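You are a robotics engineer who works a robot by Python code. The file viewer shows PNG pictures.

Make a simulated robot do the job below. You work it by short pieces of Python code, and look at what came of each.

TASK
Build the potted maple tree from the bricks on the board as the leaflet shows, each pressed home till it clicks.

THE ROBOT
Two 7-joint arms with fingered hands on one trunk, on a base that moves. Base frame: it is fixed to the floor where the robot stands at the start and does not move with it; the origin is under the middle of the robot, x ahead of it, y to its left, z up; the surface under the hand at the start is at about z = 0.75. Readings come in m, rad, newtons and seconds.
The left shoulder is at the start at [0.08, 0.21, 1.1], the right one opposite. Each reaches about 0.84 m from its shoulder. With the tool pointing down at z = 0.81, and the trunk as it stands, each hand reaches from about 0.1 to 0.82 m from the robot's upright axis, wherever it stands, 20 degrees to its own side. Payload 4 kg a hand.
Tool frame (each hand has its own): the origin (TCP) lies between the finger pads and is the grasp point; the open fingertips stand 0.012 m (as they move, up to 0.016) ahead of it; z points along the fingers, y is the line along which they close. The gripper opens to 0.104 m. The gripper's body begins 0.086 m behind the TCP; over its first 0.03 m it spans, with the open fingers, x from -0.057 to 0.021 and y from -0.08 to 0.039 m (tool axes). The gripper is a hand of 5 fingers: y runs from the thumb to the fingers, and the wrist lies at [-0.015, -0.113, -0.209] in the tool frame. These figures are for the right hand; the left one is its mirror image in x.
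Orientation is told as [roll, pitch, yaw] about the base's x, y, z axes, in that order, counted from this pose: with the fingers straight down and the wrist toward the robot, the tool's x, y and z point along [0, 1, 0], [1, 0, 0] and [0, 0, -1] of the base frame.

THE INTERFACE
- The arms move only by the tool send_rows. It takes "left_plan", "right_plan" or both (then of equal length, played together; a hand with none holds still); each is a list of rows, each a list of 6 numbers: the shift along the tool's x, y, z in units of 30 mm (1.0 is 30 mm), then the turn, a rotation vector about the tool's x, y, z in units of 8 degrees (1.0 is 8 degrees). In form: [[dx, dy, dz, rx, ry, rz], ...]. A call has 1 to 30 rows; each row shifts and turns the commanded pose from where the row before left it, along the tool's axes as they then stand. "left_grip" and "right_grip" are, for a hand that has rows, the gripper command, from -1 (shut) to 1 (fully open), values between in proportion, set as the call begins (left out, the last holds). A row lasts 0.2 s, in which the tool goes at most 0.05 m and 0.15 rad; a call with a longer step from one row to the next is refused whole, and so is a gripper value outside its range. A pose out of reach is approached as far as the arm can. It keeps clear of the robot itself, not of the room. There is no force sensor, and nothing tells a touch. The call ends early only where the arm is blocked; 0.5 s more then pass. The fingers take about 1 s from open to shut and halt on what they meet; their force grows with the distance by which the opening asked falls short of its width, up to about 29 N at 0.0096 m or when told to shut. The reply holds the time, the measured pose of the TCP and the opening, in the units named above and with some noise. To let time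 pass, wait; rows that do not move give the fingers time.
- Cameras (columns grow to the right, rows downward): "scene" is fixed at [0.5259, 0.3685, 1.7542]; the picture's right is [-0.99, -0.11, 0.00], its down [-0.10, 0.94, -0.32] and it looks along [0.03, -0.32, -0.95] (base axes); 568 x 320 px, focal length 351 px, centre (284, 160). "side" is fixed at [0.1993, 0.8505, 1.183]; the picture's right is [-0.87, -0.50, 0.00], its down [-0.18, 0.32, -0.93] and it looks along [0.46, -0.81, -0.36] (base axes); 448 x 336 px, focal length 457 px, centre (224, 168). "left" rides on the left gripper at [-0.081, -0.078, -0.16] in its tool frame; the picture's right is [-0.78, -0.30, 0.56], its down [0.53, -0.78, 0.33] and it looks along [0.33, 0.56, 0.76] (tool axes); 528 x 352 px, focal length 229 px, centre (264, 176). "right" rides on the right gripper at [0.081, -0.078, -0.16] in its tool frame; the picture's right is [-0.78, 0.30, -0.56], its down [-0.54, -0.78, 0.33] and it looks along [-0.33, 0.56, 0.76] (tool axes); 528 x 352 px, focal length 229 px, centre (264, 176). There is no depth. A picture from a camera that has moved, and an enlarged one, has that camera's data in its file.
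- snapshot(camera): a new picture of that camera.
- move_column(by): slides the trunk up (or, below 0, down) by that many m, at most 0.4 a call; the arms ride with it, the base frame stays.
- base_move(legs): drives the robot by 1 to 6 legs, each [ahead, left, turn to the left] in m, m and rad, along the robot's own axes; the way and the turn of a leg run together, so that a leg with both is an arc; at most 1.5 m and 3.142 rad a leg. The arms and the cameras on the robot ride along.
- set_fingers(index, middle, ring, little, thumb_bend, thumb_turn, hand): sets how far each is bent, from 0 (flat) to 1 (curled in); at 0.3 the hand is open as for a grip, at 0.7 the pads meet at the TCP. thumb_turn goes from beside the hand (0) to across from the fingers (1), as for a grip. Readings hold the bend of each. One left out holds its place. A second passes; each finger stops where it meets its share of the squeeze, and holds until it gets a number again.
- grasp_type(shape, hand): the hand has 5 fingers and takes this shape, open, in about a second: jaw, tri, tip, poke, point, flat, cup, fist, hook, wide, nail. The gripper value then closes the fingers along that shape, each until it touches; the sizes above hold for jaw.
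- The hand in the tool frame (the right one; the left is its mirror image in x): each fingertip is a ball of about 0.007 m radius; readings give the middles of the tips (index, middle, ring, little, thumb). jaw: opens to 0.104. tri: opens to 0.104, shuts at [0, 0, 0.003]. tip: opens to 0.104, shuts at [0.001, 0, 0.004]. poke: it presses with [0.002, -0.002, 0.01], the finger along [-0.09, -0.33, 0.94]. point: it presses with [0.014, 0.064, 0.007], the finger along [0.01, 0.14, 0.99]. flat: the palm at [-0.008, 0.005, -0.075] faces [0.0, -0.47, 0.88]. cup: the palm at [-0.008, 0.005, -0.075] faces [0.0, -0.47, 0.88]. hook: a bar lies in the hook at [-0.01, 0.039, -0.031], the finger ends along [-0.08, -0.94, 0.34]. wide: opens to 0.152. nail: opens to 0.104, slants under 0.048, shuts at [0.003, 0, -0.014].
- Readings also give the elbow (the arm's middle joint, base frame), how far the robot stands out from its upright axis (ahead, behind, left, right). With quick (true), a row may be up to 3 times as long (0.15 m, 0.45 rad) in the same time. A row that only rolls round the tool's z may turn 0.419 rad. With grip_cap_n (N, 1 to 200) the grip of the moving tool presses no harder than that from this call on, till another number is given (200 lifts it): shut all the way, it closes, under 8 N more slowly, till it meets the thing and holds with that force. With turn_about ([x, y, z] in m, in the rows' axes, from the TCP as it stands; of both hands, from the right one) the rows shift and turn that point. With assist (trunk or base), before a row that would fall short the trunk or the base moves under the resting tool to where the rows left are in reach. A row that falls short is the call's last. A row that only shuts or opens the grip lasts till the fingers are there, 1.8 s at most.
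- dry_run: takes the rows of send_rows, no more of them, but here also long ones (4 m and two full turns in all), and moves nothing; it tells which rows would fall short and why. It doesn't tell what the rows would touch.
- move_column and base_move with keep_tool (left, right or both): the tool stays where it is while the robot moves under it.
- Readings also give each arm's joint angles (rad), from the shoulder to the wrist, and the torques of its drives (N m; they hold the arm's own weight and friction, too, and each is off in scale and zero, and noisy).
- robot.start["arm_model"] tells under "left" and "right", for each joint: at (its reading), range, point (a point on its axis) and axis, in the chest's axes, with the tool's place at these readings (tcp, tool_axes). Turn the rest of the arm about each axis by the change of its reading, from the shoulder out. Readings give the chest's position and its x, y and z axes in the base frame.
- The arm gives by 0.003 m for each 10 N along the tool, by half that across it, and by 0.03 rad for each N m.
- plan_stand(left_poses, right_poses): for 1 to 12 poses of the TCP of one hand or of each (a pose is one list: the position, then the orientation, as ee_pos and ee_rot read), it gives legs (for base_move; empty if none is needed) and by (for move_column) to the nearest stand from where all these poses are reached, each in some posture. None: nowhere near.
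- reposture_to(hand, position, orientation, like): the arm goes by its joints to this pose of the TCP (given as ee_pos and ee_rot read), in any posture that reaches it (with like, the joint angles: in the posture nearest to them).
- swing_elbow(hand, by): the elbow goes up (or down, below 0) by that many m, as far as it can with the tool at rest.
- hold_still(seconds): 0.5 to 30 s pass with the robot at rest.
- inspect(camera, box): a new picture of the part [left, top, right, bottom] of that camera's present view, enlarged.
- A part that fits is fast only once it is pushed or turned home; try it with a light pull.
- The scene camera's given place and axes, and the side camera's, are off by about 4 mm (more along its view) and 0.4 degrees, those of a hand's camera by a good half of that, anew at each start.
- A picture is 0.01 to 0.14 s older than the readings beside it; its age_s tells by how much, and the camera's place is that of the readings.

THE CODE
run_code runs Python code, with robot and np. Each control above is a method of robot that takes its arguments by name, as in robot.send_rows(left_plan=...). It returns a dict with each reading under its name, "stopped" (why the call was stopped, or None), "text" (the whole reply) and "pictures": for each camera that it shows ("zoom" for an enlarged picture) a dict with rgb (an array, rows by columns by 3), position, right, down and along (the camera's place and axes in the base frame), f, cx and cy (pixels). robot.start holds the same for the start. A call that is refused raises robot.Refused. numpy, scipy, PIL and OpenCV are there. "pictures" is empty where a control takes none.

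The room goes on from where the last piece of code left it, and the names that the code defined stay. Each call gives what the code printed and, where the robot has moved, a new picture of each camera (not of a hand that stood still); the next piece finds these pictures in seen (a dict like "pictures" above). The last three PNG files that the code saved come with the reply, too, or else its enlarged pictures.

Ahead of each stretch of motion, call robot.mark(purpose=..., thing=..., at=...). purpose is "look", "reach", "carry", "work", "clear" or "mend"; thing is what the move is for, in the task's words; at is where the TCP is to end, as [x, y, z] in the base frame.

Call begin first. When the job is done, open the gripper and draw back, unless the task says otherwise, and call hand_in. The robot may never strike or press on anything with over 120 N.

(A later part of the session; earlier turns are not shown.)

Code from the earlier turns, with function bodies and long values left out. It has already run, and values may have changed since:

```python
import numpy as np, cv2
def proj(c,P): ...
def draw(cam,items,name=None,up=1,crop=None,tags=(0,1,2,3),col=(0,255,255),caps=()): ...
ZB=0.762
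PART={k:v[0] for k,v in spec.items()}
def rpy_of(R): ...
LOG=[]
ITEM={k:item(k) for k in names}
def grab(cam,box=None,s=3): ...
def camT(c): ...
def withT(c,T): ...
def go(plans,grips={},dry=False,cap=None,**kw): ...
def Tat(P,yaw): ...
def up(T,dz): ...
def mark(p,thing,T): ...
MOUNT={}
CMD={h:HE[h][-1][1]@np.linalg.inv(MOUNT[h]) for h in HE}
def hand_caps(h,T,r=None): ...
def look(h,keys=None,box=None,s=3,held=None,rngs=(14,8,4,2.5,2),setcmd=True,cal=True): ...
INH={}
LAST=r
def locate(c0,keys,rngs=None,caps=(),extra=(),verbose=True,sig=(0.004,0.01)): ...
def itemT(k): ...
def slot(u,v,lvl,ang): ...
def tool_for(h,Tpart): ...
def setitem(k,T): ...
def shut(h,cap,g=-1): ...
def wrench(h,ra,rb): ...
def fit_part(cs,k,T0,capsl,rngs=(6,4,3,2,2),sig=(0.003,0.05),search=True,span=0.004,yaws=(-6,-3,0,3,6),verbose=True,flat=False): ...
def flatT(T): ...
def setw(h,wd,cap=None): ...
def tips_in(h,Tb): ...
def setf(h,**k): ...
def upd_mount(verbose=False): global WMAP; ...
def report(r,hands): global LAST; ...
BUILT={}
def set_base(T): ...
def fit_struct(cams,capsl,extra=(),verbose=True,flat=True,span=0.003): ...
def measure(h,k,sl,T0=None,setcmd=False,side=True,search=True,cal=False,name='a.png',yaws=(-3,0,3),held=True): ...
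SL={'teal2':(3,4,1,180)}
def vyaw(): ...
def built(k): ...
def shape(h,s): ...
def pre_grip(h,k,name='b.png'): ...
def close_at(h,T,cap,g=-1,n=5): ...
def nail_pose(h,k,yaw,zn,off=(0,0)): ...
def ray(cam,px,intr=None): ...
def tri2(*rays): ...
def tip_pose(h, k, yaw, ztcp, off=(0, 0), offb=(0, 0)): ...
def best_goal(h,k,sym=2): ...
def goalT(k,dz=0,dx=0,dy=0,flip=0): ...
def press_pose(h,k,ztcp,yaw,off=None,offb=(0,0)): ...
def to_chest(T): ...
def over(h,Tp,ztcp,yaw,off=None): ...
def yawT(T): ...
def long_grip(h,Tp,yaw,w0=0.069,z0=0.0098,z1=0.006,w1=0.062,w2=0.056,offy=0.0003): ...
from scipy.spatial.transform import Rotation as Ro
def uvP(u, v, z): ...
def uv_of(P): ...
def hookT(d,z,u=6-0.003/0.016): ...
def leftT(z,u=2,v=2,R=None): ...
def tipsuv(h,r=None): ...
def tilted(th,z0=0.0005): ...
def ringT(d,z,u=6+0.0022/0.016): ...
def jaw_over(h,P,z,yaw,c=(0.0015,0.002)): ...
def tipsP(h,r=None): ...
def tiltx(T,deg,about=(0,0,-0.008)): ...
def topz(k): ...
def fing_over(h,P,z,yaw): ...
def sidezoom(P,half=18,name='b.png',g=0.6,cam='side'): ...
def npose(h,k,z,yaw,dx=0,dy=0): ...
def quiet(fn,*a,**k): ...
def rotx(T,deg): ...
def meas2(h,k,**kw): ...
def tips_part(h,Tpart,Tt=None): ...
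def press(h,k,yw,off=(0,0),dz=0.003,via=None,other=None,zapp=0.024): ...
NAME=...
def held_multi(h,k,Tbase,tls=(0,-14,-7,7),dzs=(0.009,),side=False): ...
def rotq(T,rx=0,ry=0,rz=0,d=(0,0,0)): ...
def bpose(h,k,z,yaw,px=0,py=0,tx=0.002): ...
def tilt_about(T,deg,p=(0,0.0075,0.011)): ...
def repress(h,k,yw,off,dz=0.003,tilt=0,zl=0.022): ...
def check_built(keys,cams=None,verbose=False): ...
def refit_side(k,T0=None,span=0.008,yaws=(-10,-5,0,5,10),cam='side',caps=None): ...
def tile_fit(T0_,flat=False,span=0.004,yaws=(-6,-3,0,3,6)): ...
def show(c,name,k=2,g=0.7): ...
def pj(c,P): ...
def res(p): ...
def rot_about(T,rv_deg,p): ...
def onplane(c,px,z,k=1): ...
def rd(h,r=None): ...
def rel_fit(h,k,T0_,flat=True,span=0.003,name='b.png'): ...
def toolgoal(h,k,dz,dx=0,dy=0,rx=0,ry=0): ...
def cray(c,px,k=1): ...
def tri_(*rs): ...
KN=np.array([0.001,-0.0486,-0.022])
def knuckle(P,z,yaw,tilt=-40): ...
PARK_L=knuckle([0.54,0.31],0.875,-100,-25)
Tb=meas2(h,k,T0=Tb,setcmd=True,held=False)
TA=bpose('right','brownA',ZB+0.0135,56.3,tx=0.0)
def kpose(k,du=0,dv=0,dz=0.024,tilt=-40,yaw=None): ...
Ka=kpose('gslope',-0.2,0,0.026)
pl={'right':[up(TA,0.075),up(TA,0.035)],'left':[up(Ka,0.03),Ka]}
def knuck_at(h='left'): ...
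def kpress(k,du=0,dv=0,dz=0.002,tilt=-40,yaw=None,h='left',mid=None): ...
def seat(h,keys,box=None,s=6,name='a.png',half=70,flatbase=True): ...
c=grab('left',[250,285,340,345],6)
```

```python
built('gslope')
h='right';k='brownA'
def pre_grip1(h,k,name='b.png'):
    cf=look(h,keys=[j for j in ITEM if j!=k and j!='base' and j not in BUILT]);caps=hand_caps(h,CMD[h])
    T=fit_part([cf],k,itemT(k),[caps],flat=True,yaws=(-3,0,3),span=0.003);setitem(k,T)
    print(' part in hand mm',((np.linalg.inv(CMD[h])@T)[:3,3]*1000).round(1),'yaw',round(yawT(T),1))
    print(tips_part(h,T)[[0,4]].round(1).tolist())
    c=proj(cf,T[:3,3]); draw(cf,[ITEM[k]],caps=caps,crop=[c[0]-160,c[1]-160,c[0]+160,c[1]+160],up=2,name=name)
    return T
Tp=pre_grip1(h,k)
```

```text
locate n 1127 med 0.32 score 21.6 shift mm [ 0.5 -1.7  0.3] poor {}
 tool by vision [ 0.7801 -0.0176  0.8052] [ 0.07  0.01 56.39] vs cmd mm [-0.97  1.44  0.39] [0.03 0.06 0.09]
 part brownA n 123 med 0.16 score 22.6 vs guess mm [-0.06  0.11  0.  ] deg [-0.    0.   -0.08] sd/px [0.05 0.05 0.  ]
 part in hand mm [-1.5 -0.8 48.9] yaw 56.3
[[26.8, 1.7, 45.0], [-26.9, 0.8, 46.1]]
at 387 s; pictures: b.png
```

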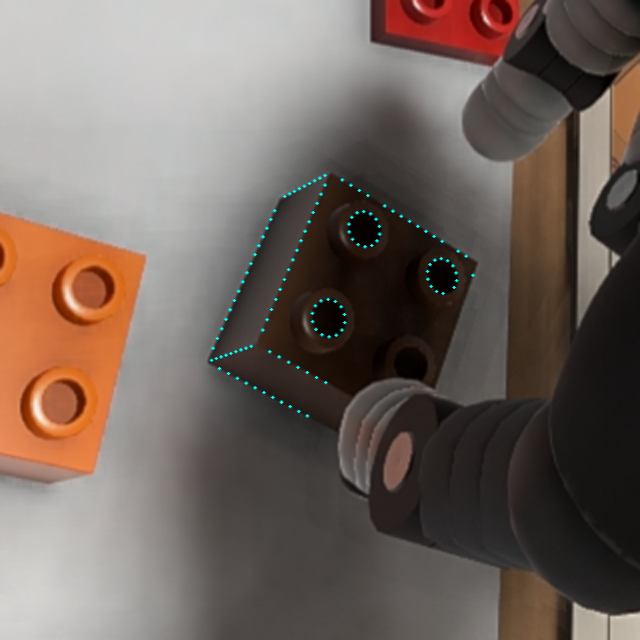

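```python
TA=bpose(h,k,ZB+0.0135,56.3,tx=0.0)
mark('clear',NAME['gslope'],PARK_L)
pl={'left':[up(CMD['left'],0.035),up(PARK_L,0.0)],'right':[up(TA,0.02),TA]}
r=go(pl,v=0.03)
cf=look(h,keys=[j for j in ITEM if j!=k and j!='base' and j not in BUILT],cal=False)
print(tips_part(h,itemT(k))[[0,4]].round(1).tolist())
```

```text
left t 389.6 stopped None pos [0.5296 0.2603 0.8745] err mm [-0.1  2.7 -1.1] rot err [-0.4  0.3  0. ] w 0.0383 chest z 1.2001 elbow [0.3012, 0.5611, 1.079]
right t 389.6 stopped None pos [ 0.7822 -0.02    0.7698] err mm [ 1.2 -1.   0. ] rot err [ 0.1  0.1 -0. ] w 0.0357 chest z 1.2001 elbow [0.4309, -0.0883, 1.0303]
locate n 783 med 0.34 score 21.4 shift mm [ 1.   0.8 -0.5] poor {}
 tool by vision [ 0.7825 -0.0191  0.7691] [ 0.07 -0.02 56.38] vs cmd mm [ 1.56 -0.13 -0.67] [0.05 0.05 0.08]
[[27.0, -1.2, 8.9], [-26.7, -2.0, 10.0]]
at 390 s; pictures: scene, right, left, side, 4656_zoom.png, 4657_zoom.png, 4658_zoom.png
```

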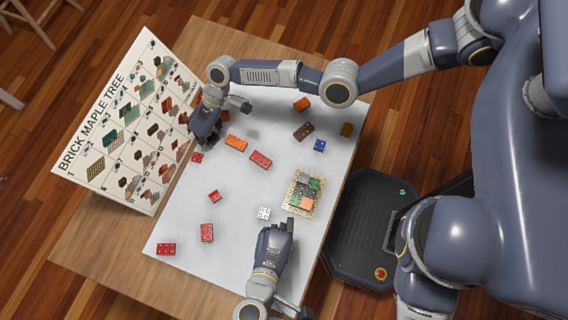

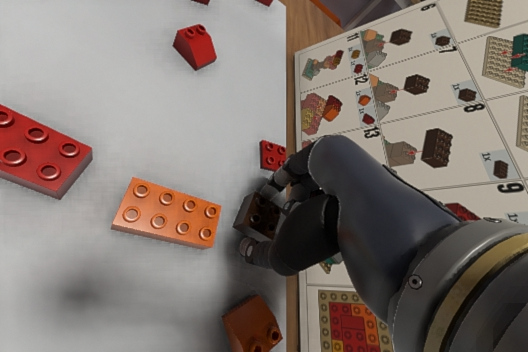

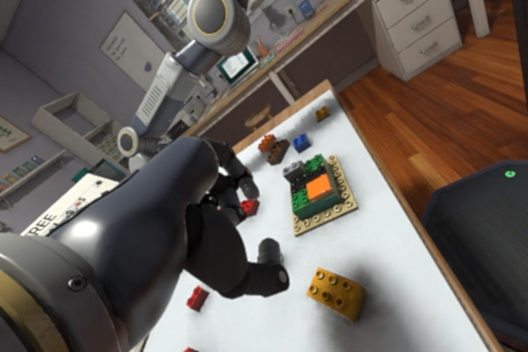

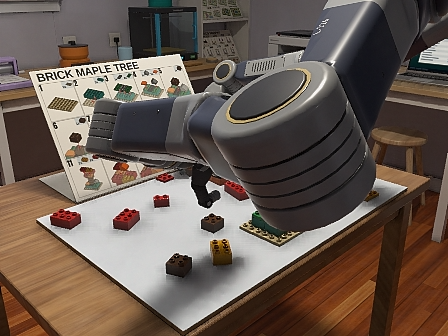

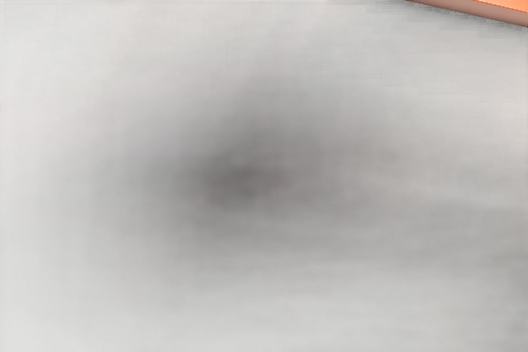

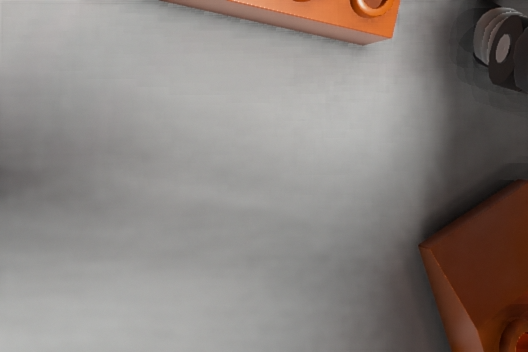

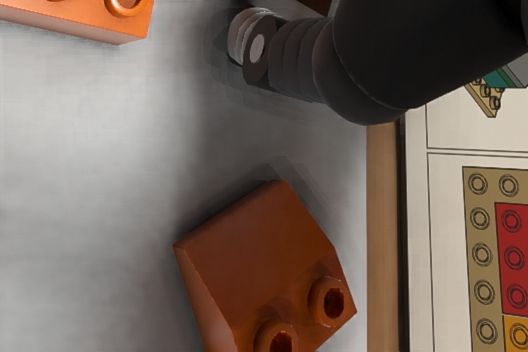

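```python
mark('reach',NAME[k],CMD[h])
r=setw(h,0.025,6)
def heldfit(h,k,T0,name='b.png'):
    it=ITEM.pop(k,None)
    cf=look(h,keys=[j for j in ITEM if j!='base' and j not in BUILT],cal=False,setcmd=True)
    Tt=CMD[h];caps=hand_caps(h,Tt)
    Tb=fit_part([cf],k,T0,[caps],span=0.002,yaws=(-3,0,3))
    INH[h]=np.linalg.inv(Tt)@Tb
    print(' in hand',(INH[h][:3,3]*1000).round(1),'z-ZB',round((Tb[2,3]-ZB)*1e3,1),'tilt',np.degrees(Tb[:2,2]).round(1),'tips',tips_part(h,Tb)[[0,4]].round(1).tolist())
    c=proj(cf,Tb[:3,3]); draw(cf,[(PART[k],Tb[:3,:3],Tb[:3,3])],caps=caps,crop=[c[0]-160,c[1]-160,c[0]+160,c[1]+160],up=2,name=name)
    return Tb
Tb=heldfit(h,k,itemT(k))
for a in (0,90,180,270):
    SL[k]=(4,3,5,a); Tg=toolgoal(h,k,0.02); print(a,np.degrees(rpy_of(Tg[:3,:3])).round(1))
```

```text
right t 390.7 stopped None pos [ 0.782  -0.02    0.7696] err mm [-0.6 -0.9  0.5] rot err [ 0.   0.  -0.1] w 0.0272 chest z 1.2001 elbow [0.4309, -0.0883, 1.0303]
[[0.0002, 0.0213, 0.0039], [-0.0078, -0.002, -0.0528], [0.0, -0.0214, 0.0033]] [0.59, 0.97, 0.98, 0.99, 0.6, 1.0] [-0.43, 19.99, 0.81, 4.45, 0.72, 0.14, -0.04]
locate n 784 med 0.35 score 21.4 shift mm [ 1.2  0.7 -0.4] poor {}
 tool by vision [ 0.7825 -0.0192  0.769 ] [ 0.07  0.   56.38] vs cmd mm [-0.09 -0.1  -0.1 ] [-0.01  0.01  0.  ]
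 part brownA n 93 med 0.15 score 21.4 vs guess mm [-0.07  0.56  0.5 ] deg [ 0.06 -0.2  -0.44] sd/px [0.36 0.12 0.54]
 in hand [ 1.7 -0.4 12.2] z-ZB 0.5 tilt [-0.2 -0.1] tips [[21.7, -1.3, 8.3], [-21.0, -1.9, 9.0]]
0 [   0.2    0.2 -104.5]
90 [  0.2   0.2 -14.5]
180 [ 0.2  0.2 75.5]
270 [  0.2   0.2 165.5]
at 391 s; pictures: scene, right, side, b.png
```

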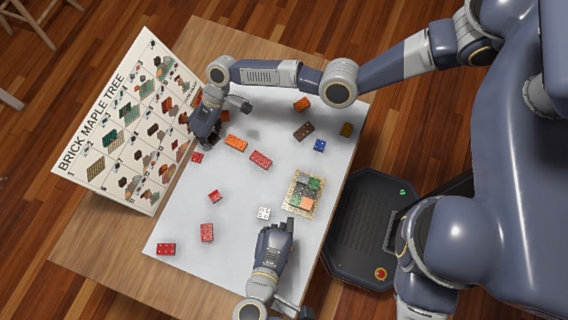

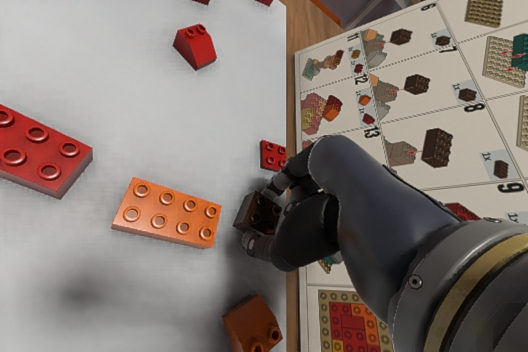

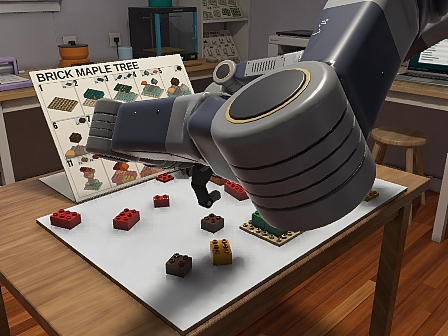

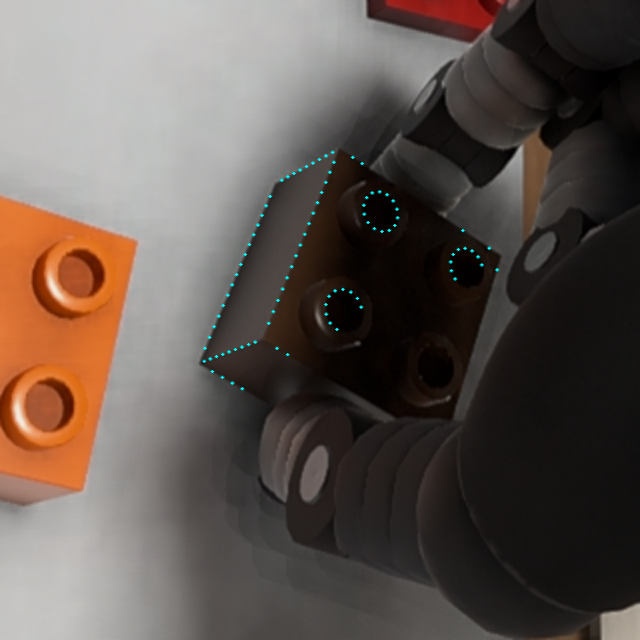

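```python
SL[k]=(4,3,5,90)
def tg(h,k,dz,du=0,dv=0):
    T=goalT(k,dz); B=slot(0,0,0,0); T[:3,3]+=B[:3,0]*du+B[:3,1]*dv
    return tool_for(h,T)
def uverr(k,Tb):
    B=slot(0,0,0,0); d=(Tb[:3,3]-goalT(k)[:3,3])@B[:3,:3]*1e3
    rv=np.degrees(Ro.from_matrix(Tb[:3,:3]@goalT(k)[:3,:3].T).as_rotvec())@B[:3,:3]
    print('   uvz err',d.round(2),'rot about u,v,z',rv.round(2)); return d
Tg=tg(h,k,0.027,-0.002)
wp=[up(CMD[h],0.015),up(CMD[h],0.06),up(Tg,0.025),Tg]
print(go({h:wp},dry=True).split('\n')[0])
mark('carry',NAME[k],tg(h,k,0.003))
r=go({h:[up(CMD[h],0.012)]},v=0.005)
print(r[h+'_fingertips'][0],r[h+'_fingertips'][4])
Tb=heldfit(h,k,CMD[h]@INH[h])
```

```text
14 rows; every row is in reach
right fingertips at the last pose, as now bent (base frame): [[0.507, 0.112, 0.827], [0.482, 0.11, 0.884], [0.474, 0.095, 0.891], [0.47, 0.084, 0.897], [0.466, 0.122, 0.828]]
every row is in reach
right t 391.8 stopped None pos [ 0.7832 -0.0194  0.7819] err mm [ 0.7 -0.2  0.9] rot err [-0.  -0.1 -0.1] w 0.0273 chest z 1.2001 elbow [0.4286, -0.0856, 1.0274]
[0.0002, 0.0213, 0.0039] [0.0, -0.0214, 0.0033]
locate n 855 med 0.34 score 21.5 shift mm [-0.  -1.2  1.2] poor {}
 tool by vision [ 0.7821 -0.0188  0.7814] [ 0.02  0.   56.4 ] vs cmd mm [-0.35  0.36  0.45] [-0.03 -0.05  0.01]
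 part brownA n 93 med 0.12 score 20.1 vs guess mm [-0.38  0.27  0.78] deg [-0.25  0.28  0.18] sd/px [0.39 0.14 0.58]
 in hand [ 1.7 -0.5 11.9] z-ZB 13.3 tilt [0.1 0.2] tips [[21.8, -1.3, 8.1], [-20.9, -1.8, 8.5]]
at 392 s; pictures: scene, right, side, b.png
```

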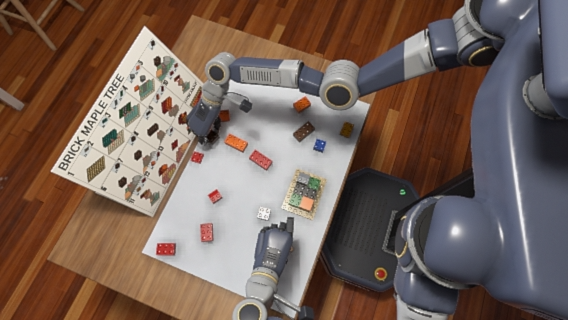

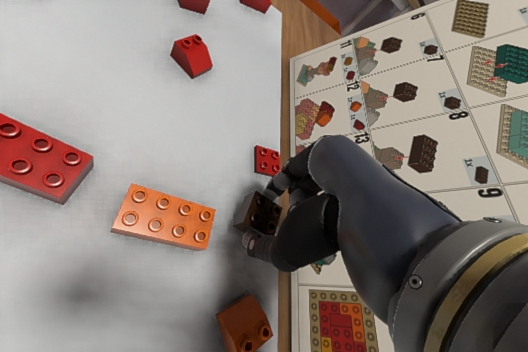

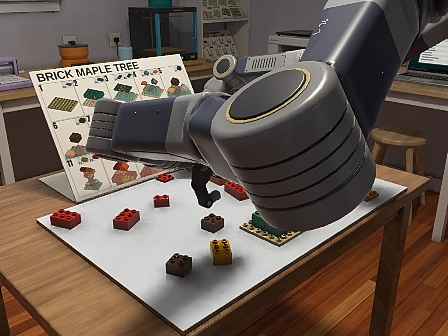

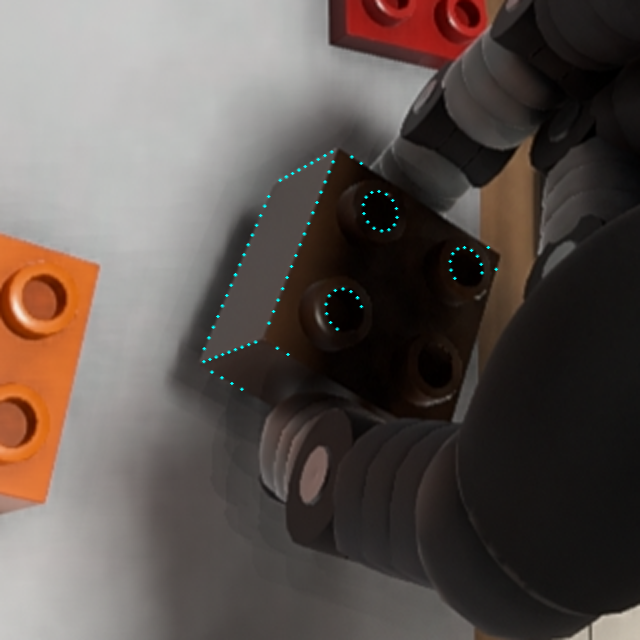

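```python
Tg=tg(h,k,0.027,-0.002)
wp=[up(CMD[h],0.05),up(Tg,0.025),Tg]
r=go({h:wp},v=0.03)
Tb=meas2(h,k,setcmd=True); d=uverr(k,Tb)
Tb=meas2(h,k,setcmd=True); d=uverr(k,Tb)
```

```text
right t 395.3 stopped None pos [0.4895 0.1156 0.8261] err mm [-0.1 -1.1 -1.1] rot err [-0.4  0.1 -0.2] w 0.0269 chest z 1.1986 elbow [0.1949, -0.0716, 0.9031]
  other: locate n 2019 med 0.58 score 14.6 shift mm [ 3.2 -4.9  2.3] poor {'orange23': 1.3, 'yplate': 0.83, 'blue': 0.78, 'red24': 1.53, 'yellow23': 1.26, 'teal3': 0.84, 'black': 0.79, 'green2': 1.17, 'gslope': 0.94}
locate n 1159 med 0.23 score 23.2 shift mm [2.2 1.6 1. ] poor {}
 tool by vision [0.4892 0.1148 0.8256] [ -0.32  -0.09 -14.87] vs cmd mm [-0.44 -1.84 -1.61] [-0.33  0.21 -0.24]
 base n 1835 med 0.47 score 13.3 moved mm [0.33 4.26 0.  ] deg [0.   0.   0.38]
 part brownA n 200 med 0.67 score 20.0 vs guess mm [-1.19  1.63  2.98] deg [0.23 0.48 0.71] sd/px [0.09 0.09 0.1 ]
 => part in goal frame mm [-0.76 -2.9  28.36] deg [-0.27  0.64  0.09] in hand [ 2.9 -2.   8.9]
   uvz err [ 2.9  -0.76 28.36] rot about u,v,z [-0.64 -0.27  0.09]
  other: locate n 2179 med 0.47 score 16.1 shift mm [ 2.3  0.5 -0.6] poor {'orange23': 1.39, 'black': 0.72, 'green2': 0.94, 'gslope': 0.91}
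locate n 1159 med 0.23 score 23.2 shift mm [2.2 1.6 1. ] poor {'red23a': 1.42}
 tool by vision [0.4892 0.1148 0.8256] [ -0.32  -0.09 -14.87] vs cmd mm [-0.  0.  0.] [-0.  0. -0.]
 base n 2289 med 0.38 score 17.2 moved mm [-0.01  0.03  0.  ] deg [ 0.    0.   -0.02]
 part brownA n 215 med 0.33 score 22.4 vs guess mm [ 1.14 -1.77 -3.42] deg [0.05 0.04 0.08] sd/px [0.06 0.08 0.09]
 => part in goal frame mm [ 0.8  -4.35 24.94] deg [-0.24  0.69  0.19] in hand [ 1.5 -0.5 12.3]
   uvz err [ 4.35  0.8  24.94] rot about u,v,z [-0.69 -0.24  0.19]
at 395 s; pictures: scene, right, side, a.png
```

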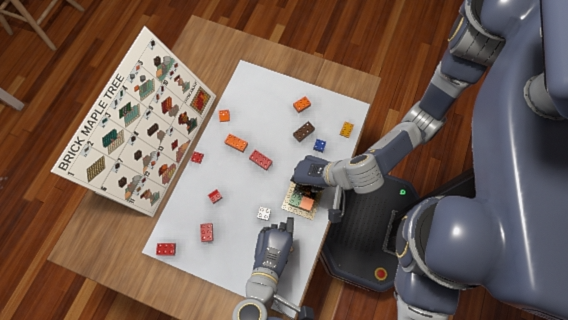

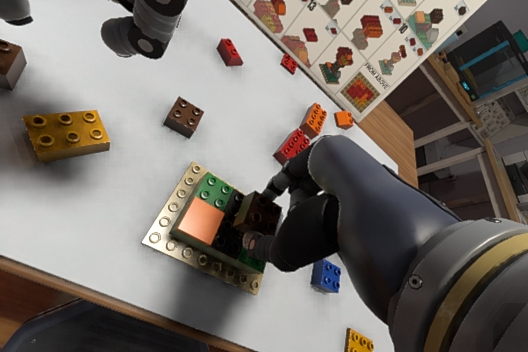

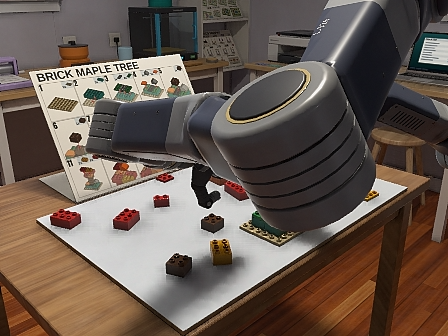

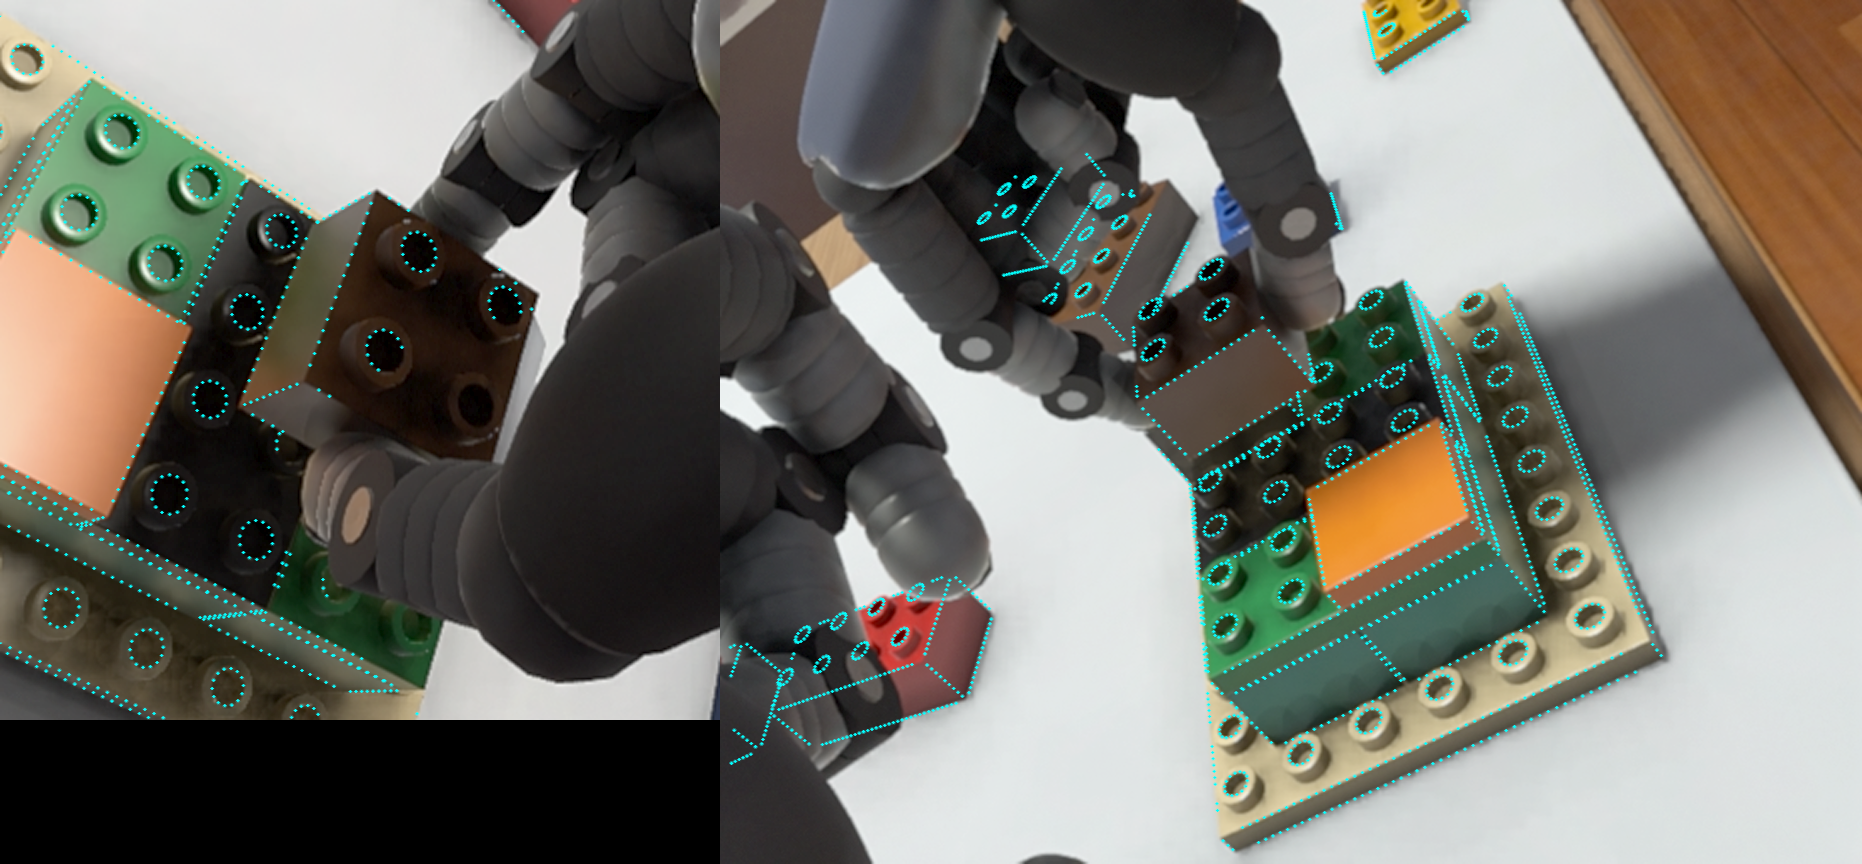

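```python
r=go({h:[tg(h,k,0.026,-0.0015),tg(h,k,0.018,-0.0015),tg(h,k,0.008,-0.0008)]},v=0.006,blend=0.003)
Tb=meas2(h,k,setcmd=True); d=uverr(k,Tb)
```

```text
right t 397.0 stopped None pos [0.4898 0.1209 0.8099] err mm [0.3 0.9 1.3] rot err [-0.1  0.   0.3] w 0.0269 chest z 1.1985 elbow [0.191, -0.0723, 0.9008]
  other: locate n 2053 med 0.46 score 15.3 shift mm [ 0.9 -0.1  0.2] poor {'orange23': 1.49, 'brown24': 1.1, 'black': 0.7, 'green2': 1.24, 'gslope': 0.92}
locate n 1080 med 0.2 score 23.3 shift mm [ 2.5  2.8 -0. ] poor {}
 tool by vision [0.4901 0.1211 0.8101] [ -0.07  -0.77 -14.85] vs cmd mm [0.62 1.08 1.44] [0.01 0.   0.21]
 base n 2049 med 0.38 score 17.4 moved mm [0.   0.04 0.  ] deg [0.   0.   0.02]
 part brownA n 215 med 0.3 score 21.9 vs guess mm [ 0.21 -0.19  0.06] deg [-0.48 -0.36  0.37] sd/px [0.06 0.08 0.1 ]
 => part in goal frame mm [0.57 1.84 9.5 ] deg [-0.37 -0.46  0.55] in hand [ 1.4 -0.2 12.3]
   uvz err [-1.84  0.57  9.5 ] rot about u,v,z [ 0.46 -0.37  0.55]
at 397 s; pictures: scene, right, side, a.png
```

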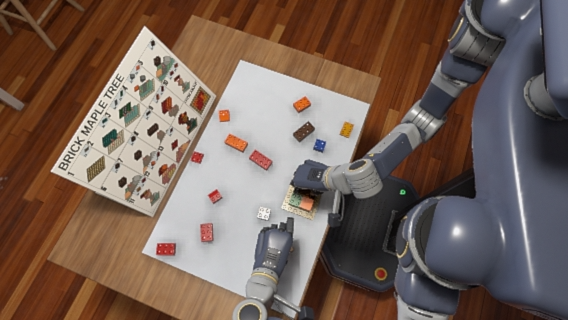

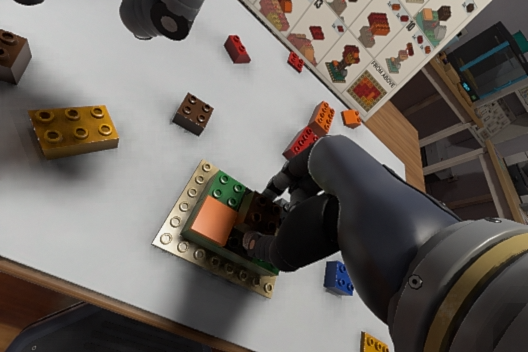

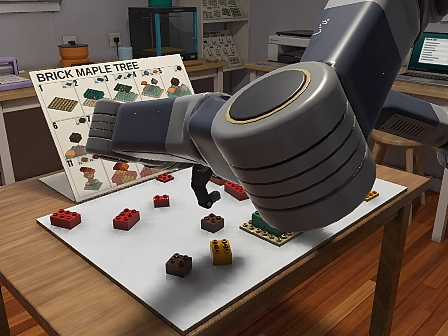

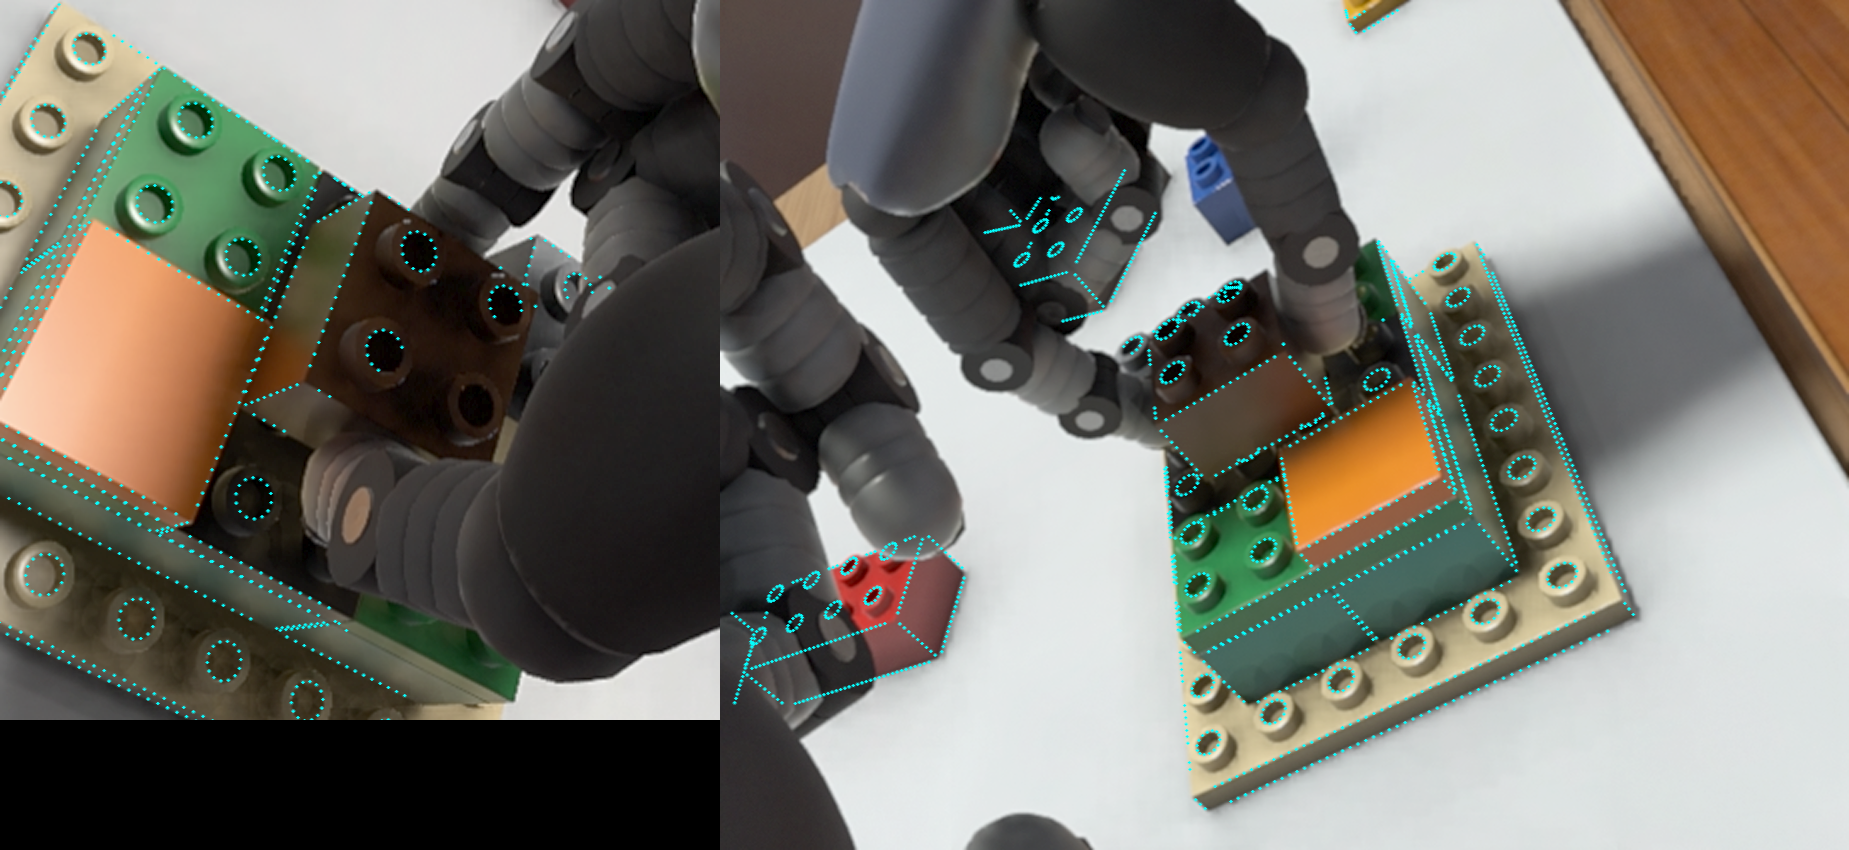

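```python
r=go({h:[tg(h,k,0.0085,0.0009),tg(h,k,0.0028,0.0006)]},v=0.003,blend=0.001)
Tb=meas2(h,k,setcmd=True); d=uverr(k,Tb)
```

```text
right t 398.3 stopped None pos [0.4894 0.1196 0.8049] err mm [0.4 0.8 1.6] rot err [-0.  -0.3  0.1] w 0.0273 chest z 1.1986 elbow [0.1934, -0.0817, 0.9005]
  other: locate n 1927 med 0.47 score 14.7 shift mm [ 0.8 -0.  -0.3] poor {'orange23': 1.77, 'brown24': 1.59, 'teal2': 0.85, 'black': 0.8, 'green2': 1.41, 'gslope': 0.9}
locate n 1084 med 0.22 score 23.8 shift mm [3.1 2.  1.2] poor {'red23a': 1.22}
 tool by vision [0.4894 0.1187 0.804 ] [  0.37  -0.55 -15.35] vs cmd mm [ 0.35 -0.1   0.65] [ 0.01 -0.25  0.05]
 base n 2049 med 0.46 score 17.7 moved mm [ 0.11 -0.35 -0.  ] deg [-0.    0.   -0.16]
 part brownA n 206 med 0.33 score 20.9 vs guess mm [0.01 0.21 0.13] deg [ 1.08 -0.14  0.28] sd/px [0.06 0.08 0.1 ]
 => part in goal frame mm [ 0.17 -0.06  3.59] deg [ 1.16 -0.1   0.49] in hand [ 1.6 -0.3 12.2]
   uvz err [0.06 0.17 3.59] rot about u,v,z [0.1  1.16 0.49]
at 398 s; pictures: scene, right, side, a.png
```

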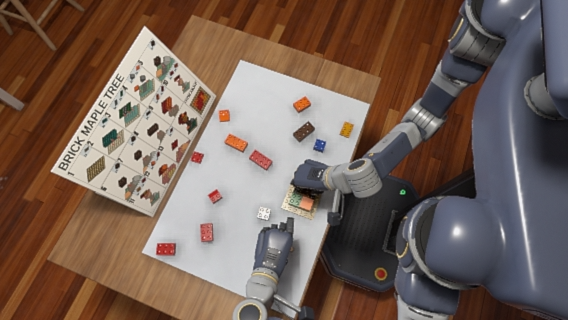

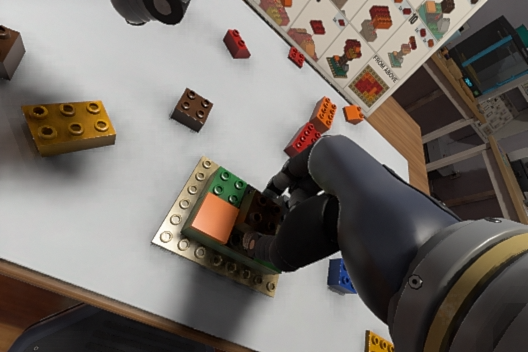

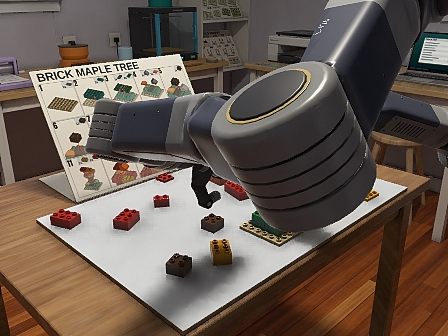

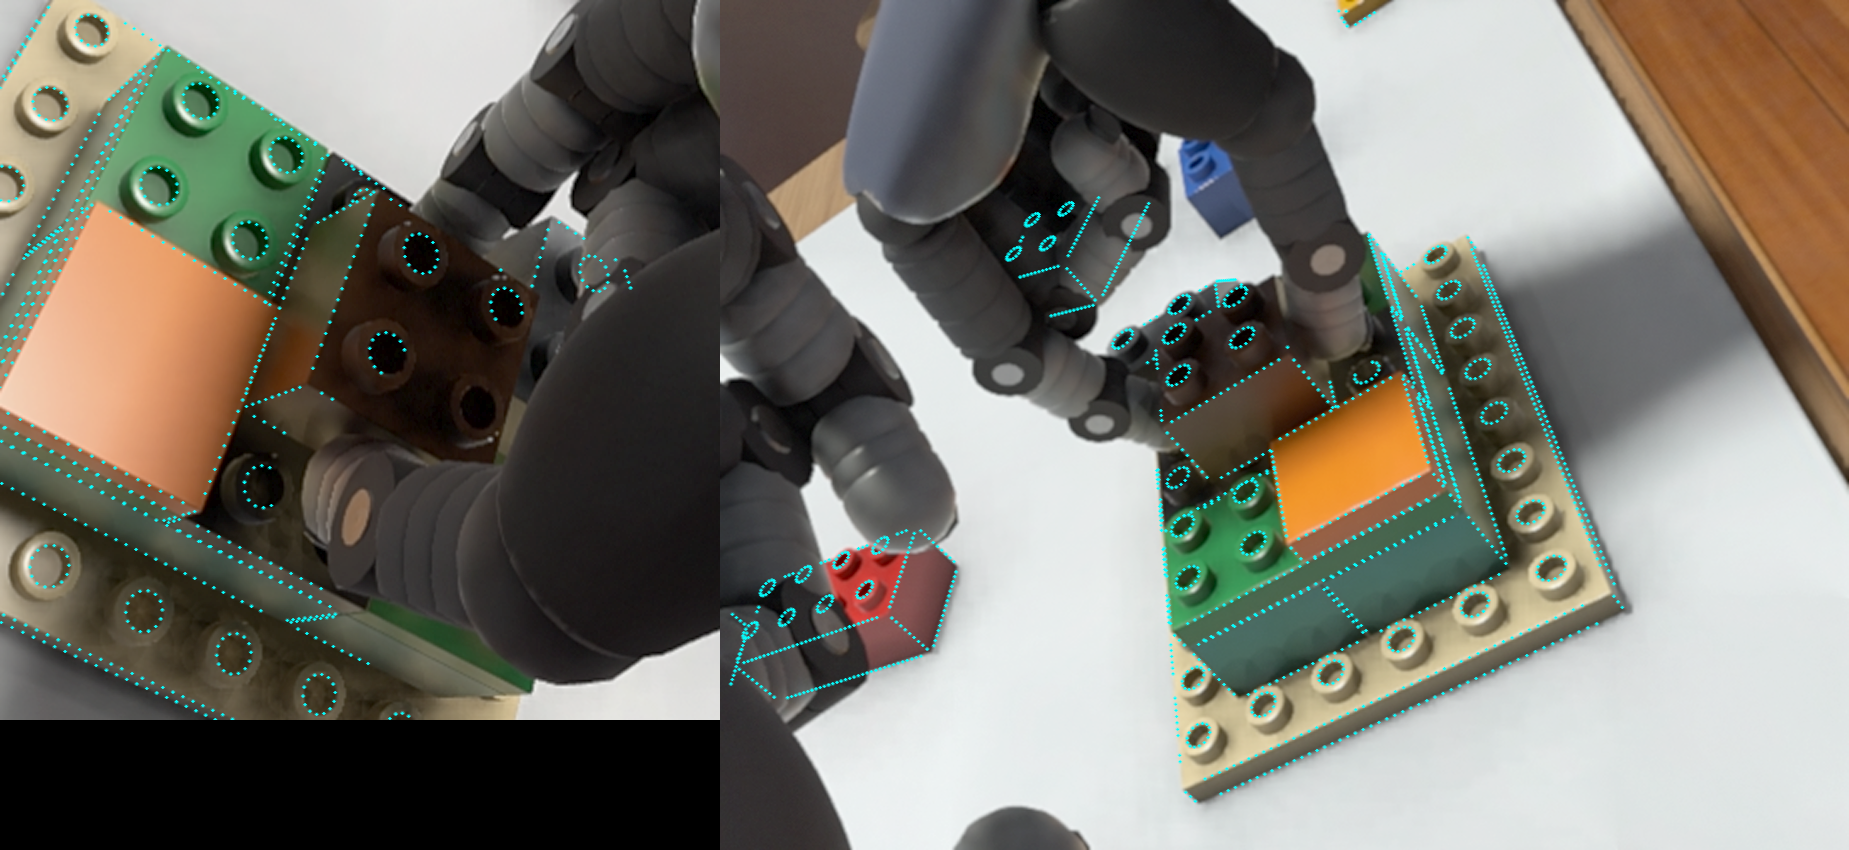

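```python
mark('clear',NAME[k],up(CMD[h],0.04))
r=setw(h,0.038,6)
Tb,s_=quiet(meas2,h,k,T0=Tb,setcmd=True,held=False); d=uverr(k,Tb); setitem(k,Tb)
assert abs(d[0])<0.8 and abs(d[1])<0.8 and d[2]<4.4
r=go({h:[up(CMD[h],0.02),up(CMD[h],0.04)]},v=0.02)
W=Tat([0.63,0.05,0.865],70)
Ka=kpose(k,0,0,0.027)
pl={'right':[up(W,0.005),W],'left':[up(Ka,0.03),Ka]}
print(go(pl,dry=True).split('\n')[0])
mark('reach',NAME['brownB'],bpose(h,'brownB',ZB+0.014,81.8,tx=0))
r=go(pl,v=0.03)
cf=look('left',keys=[j for j in ITEM])
print(knuck_at(), (topz(k)-ZB)*1e3)
show(grab('left',[220,200,400,350],5),'a.png',1)
```

```text
right t 399.6 stopped None pos [0.4886 0.1181 0.8031] err mm [-0.7 -0.6 -0.9] rot err [-0.1  0.1 -0. ] w 0.0379 chest z 1.1985 elbow [0.1934, -0.0817, 0.9005]
[[-0.0004, 0.0261, 0.0036], [-0.0079, -0.0024, -0.0593], [-0.0009, -0.0277, 0.0026]] [0.55, 1.0, 1.0, 1.0, 0.55, 1.0] [-0.4, 8.05, 0.14, 4.51, -0.43, 0.37, -0.01]
   uvz err [-0.02  0.05  3.7 ] rot about u,v,z [-0.08  1.12  0.47]
right t 400.9 stopped None pos [0.4893 0.1193 0.8425] err mm [ 0.7  0.9 -0.9] rot err [0.  0.1 0. ] w 0.0376 chest z 1.198 elbow [0.1924, -0.0616, 0.9022]
14 rows; every row is in reach
left fingertips at the last pose, as now bent (base frame): [[0.469, 0.065, 0.878], [0.491, 0.104, 0.884], [0.508, 0.107, 0.889], [0.52, 0.109, 0.893], [0.479, 0.103, 0.846]]
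right fingertips at the last pose, as now bent (base frame): [[0.637, 0.076, 0.864], [0.635, 0.044, 0.916], [0.649, 0.036, 0.924], [0.659, 0.031, 0.93], [0.619, 0.026, 0.865]]
every row is in reach
right t 404.2 stopped None pos [0.6317 0.0498 0.8643] err mm [ 1.7 -0.2 -0.7] rot err [ 0.2 -0.2 -0. ] w 0.0376 chest z 1.199 elbow [0.3303, -0.033, 0.9503]
left t 404.2 stopped None pos [0.4755 0.073  0.8475] err mm [ 0.1  2.  -1.3] rot err [ 0.  -0.  -0.1] w 0.0383 chest z 1.199 elbow [0.3378, 0.5002, 0.9936]
locate n 1318 med 0.47 score 18.9 shift mm [ 1.1  2.5 -1.7] poor {'teal3': 0.92, 'black': 0.87, 'green2': 0.73, 'tile': 1.06}
 tool by vision [0.4736 0.0712 0.8483] [  -0.08  -40.06 -104.91] vs cmd mm [-1.84  0.23 -0.57] [-0.04  0.08 -0.14]
[ 4.0458  2.8511 77.5721] 51.20010581786083
a.png (750, 900, 3) 1
at 404 s; pictures: scene, right, left, side, a.png
```

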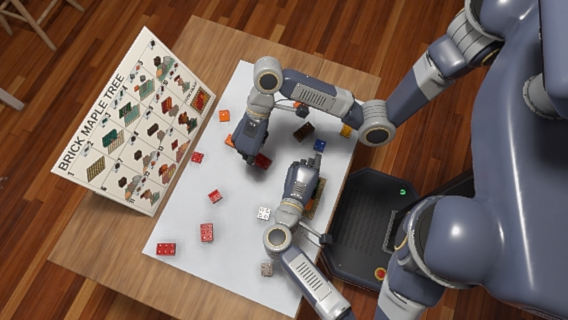

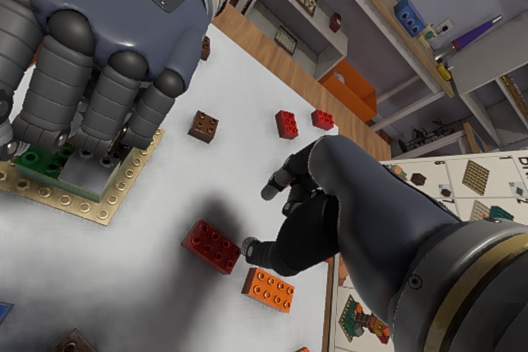

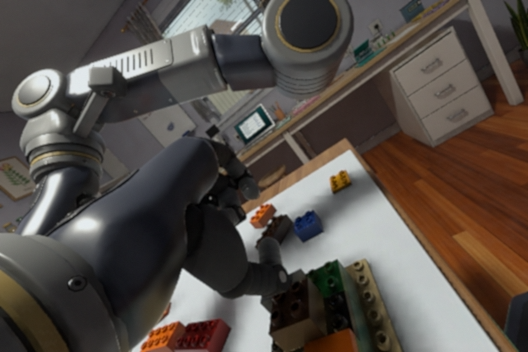

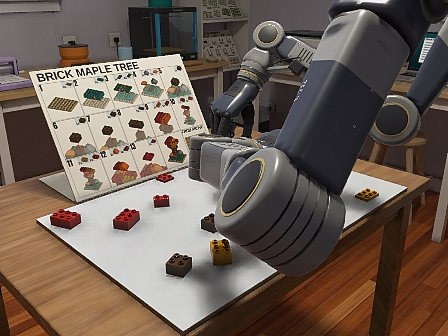

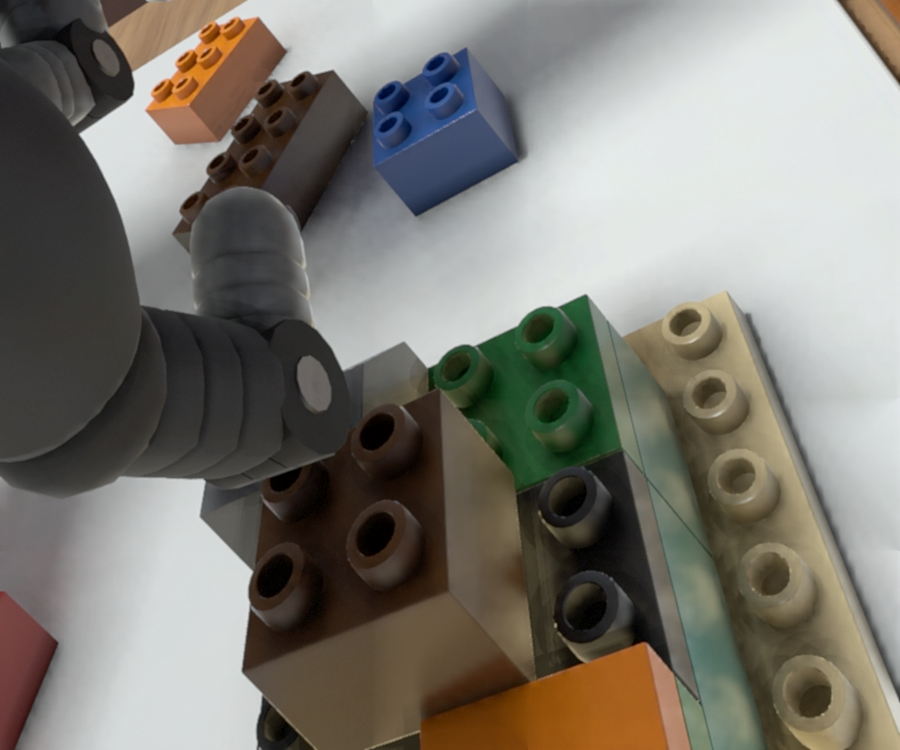

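```python
rb=kpress(k,0,-0.03,dz=0.001,mid=0.021)
cb,out=seat('left',[k])
c=grab('left',[265,285,355,345],6); show(c,'b.png',2,0.5)
```

```text
left t 405.9 stopped None pos [0.4787 0.0736 0.8302] err mm [3.7 2.5 7.4] rot err [ 0.6 -0.3  0.1] w 0.0353 chest z 1.1988 elbow [0.3409, 0.4911, 0.9863]
force [ -1.9   8.1 -11.8] |F| 14.5 thumb [-0.0026, -0.0224, -0.0165] [0.68, 0.93, 0.95, 0.96, 0.47, 1.0]
locate n 564 med 0.45 score 18.4 shift mm [ 0.7  0.4 -0.6] poor {}
brownA [-0.49  0.69  0.65] corners(++,+-,--,-+) [0.75 0.36 0.54 0.93] part brownA n 117 med 0.26 score 16.5 vs guess mm 
b.png (360, 540, 3) 2
at 406 s; pictures: scene, left, side, a.png, b.png
```

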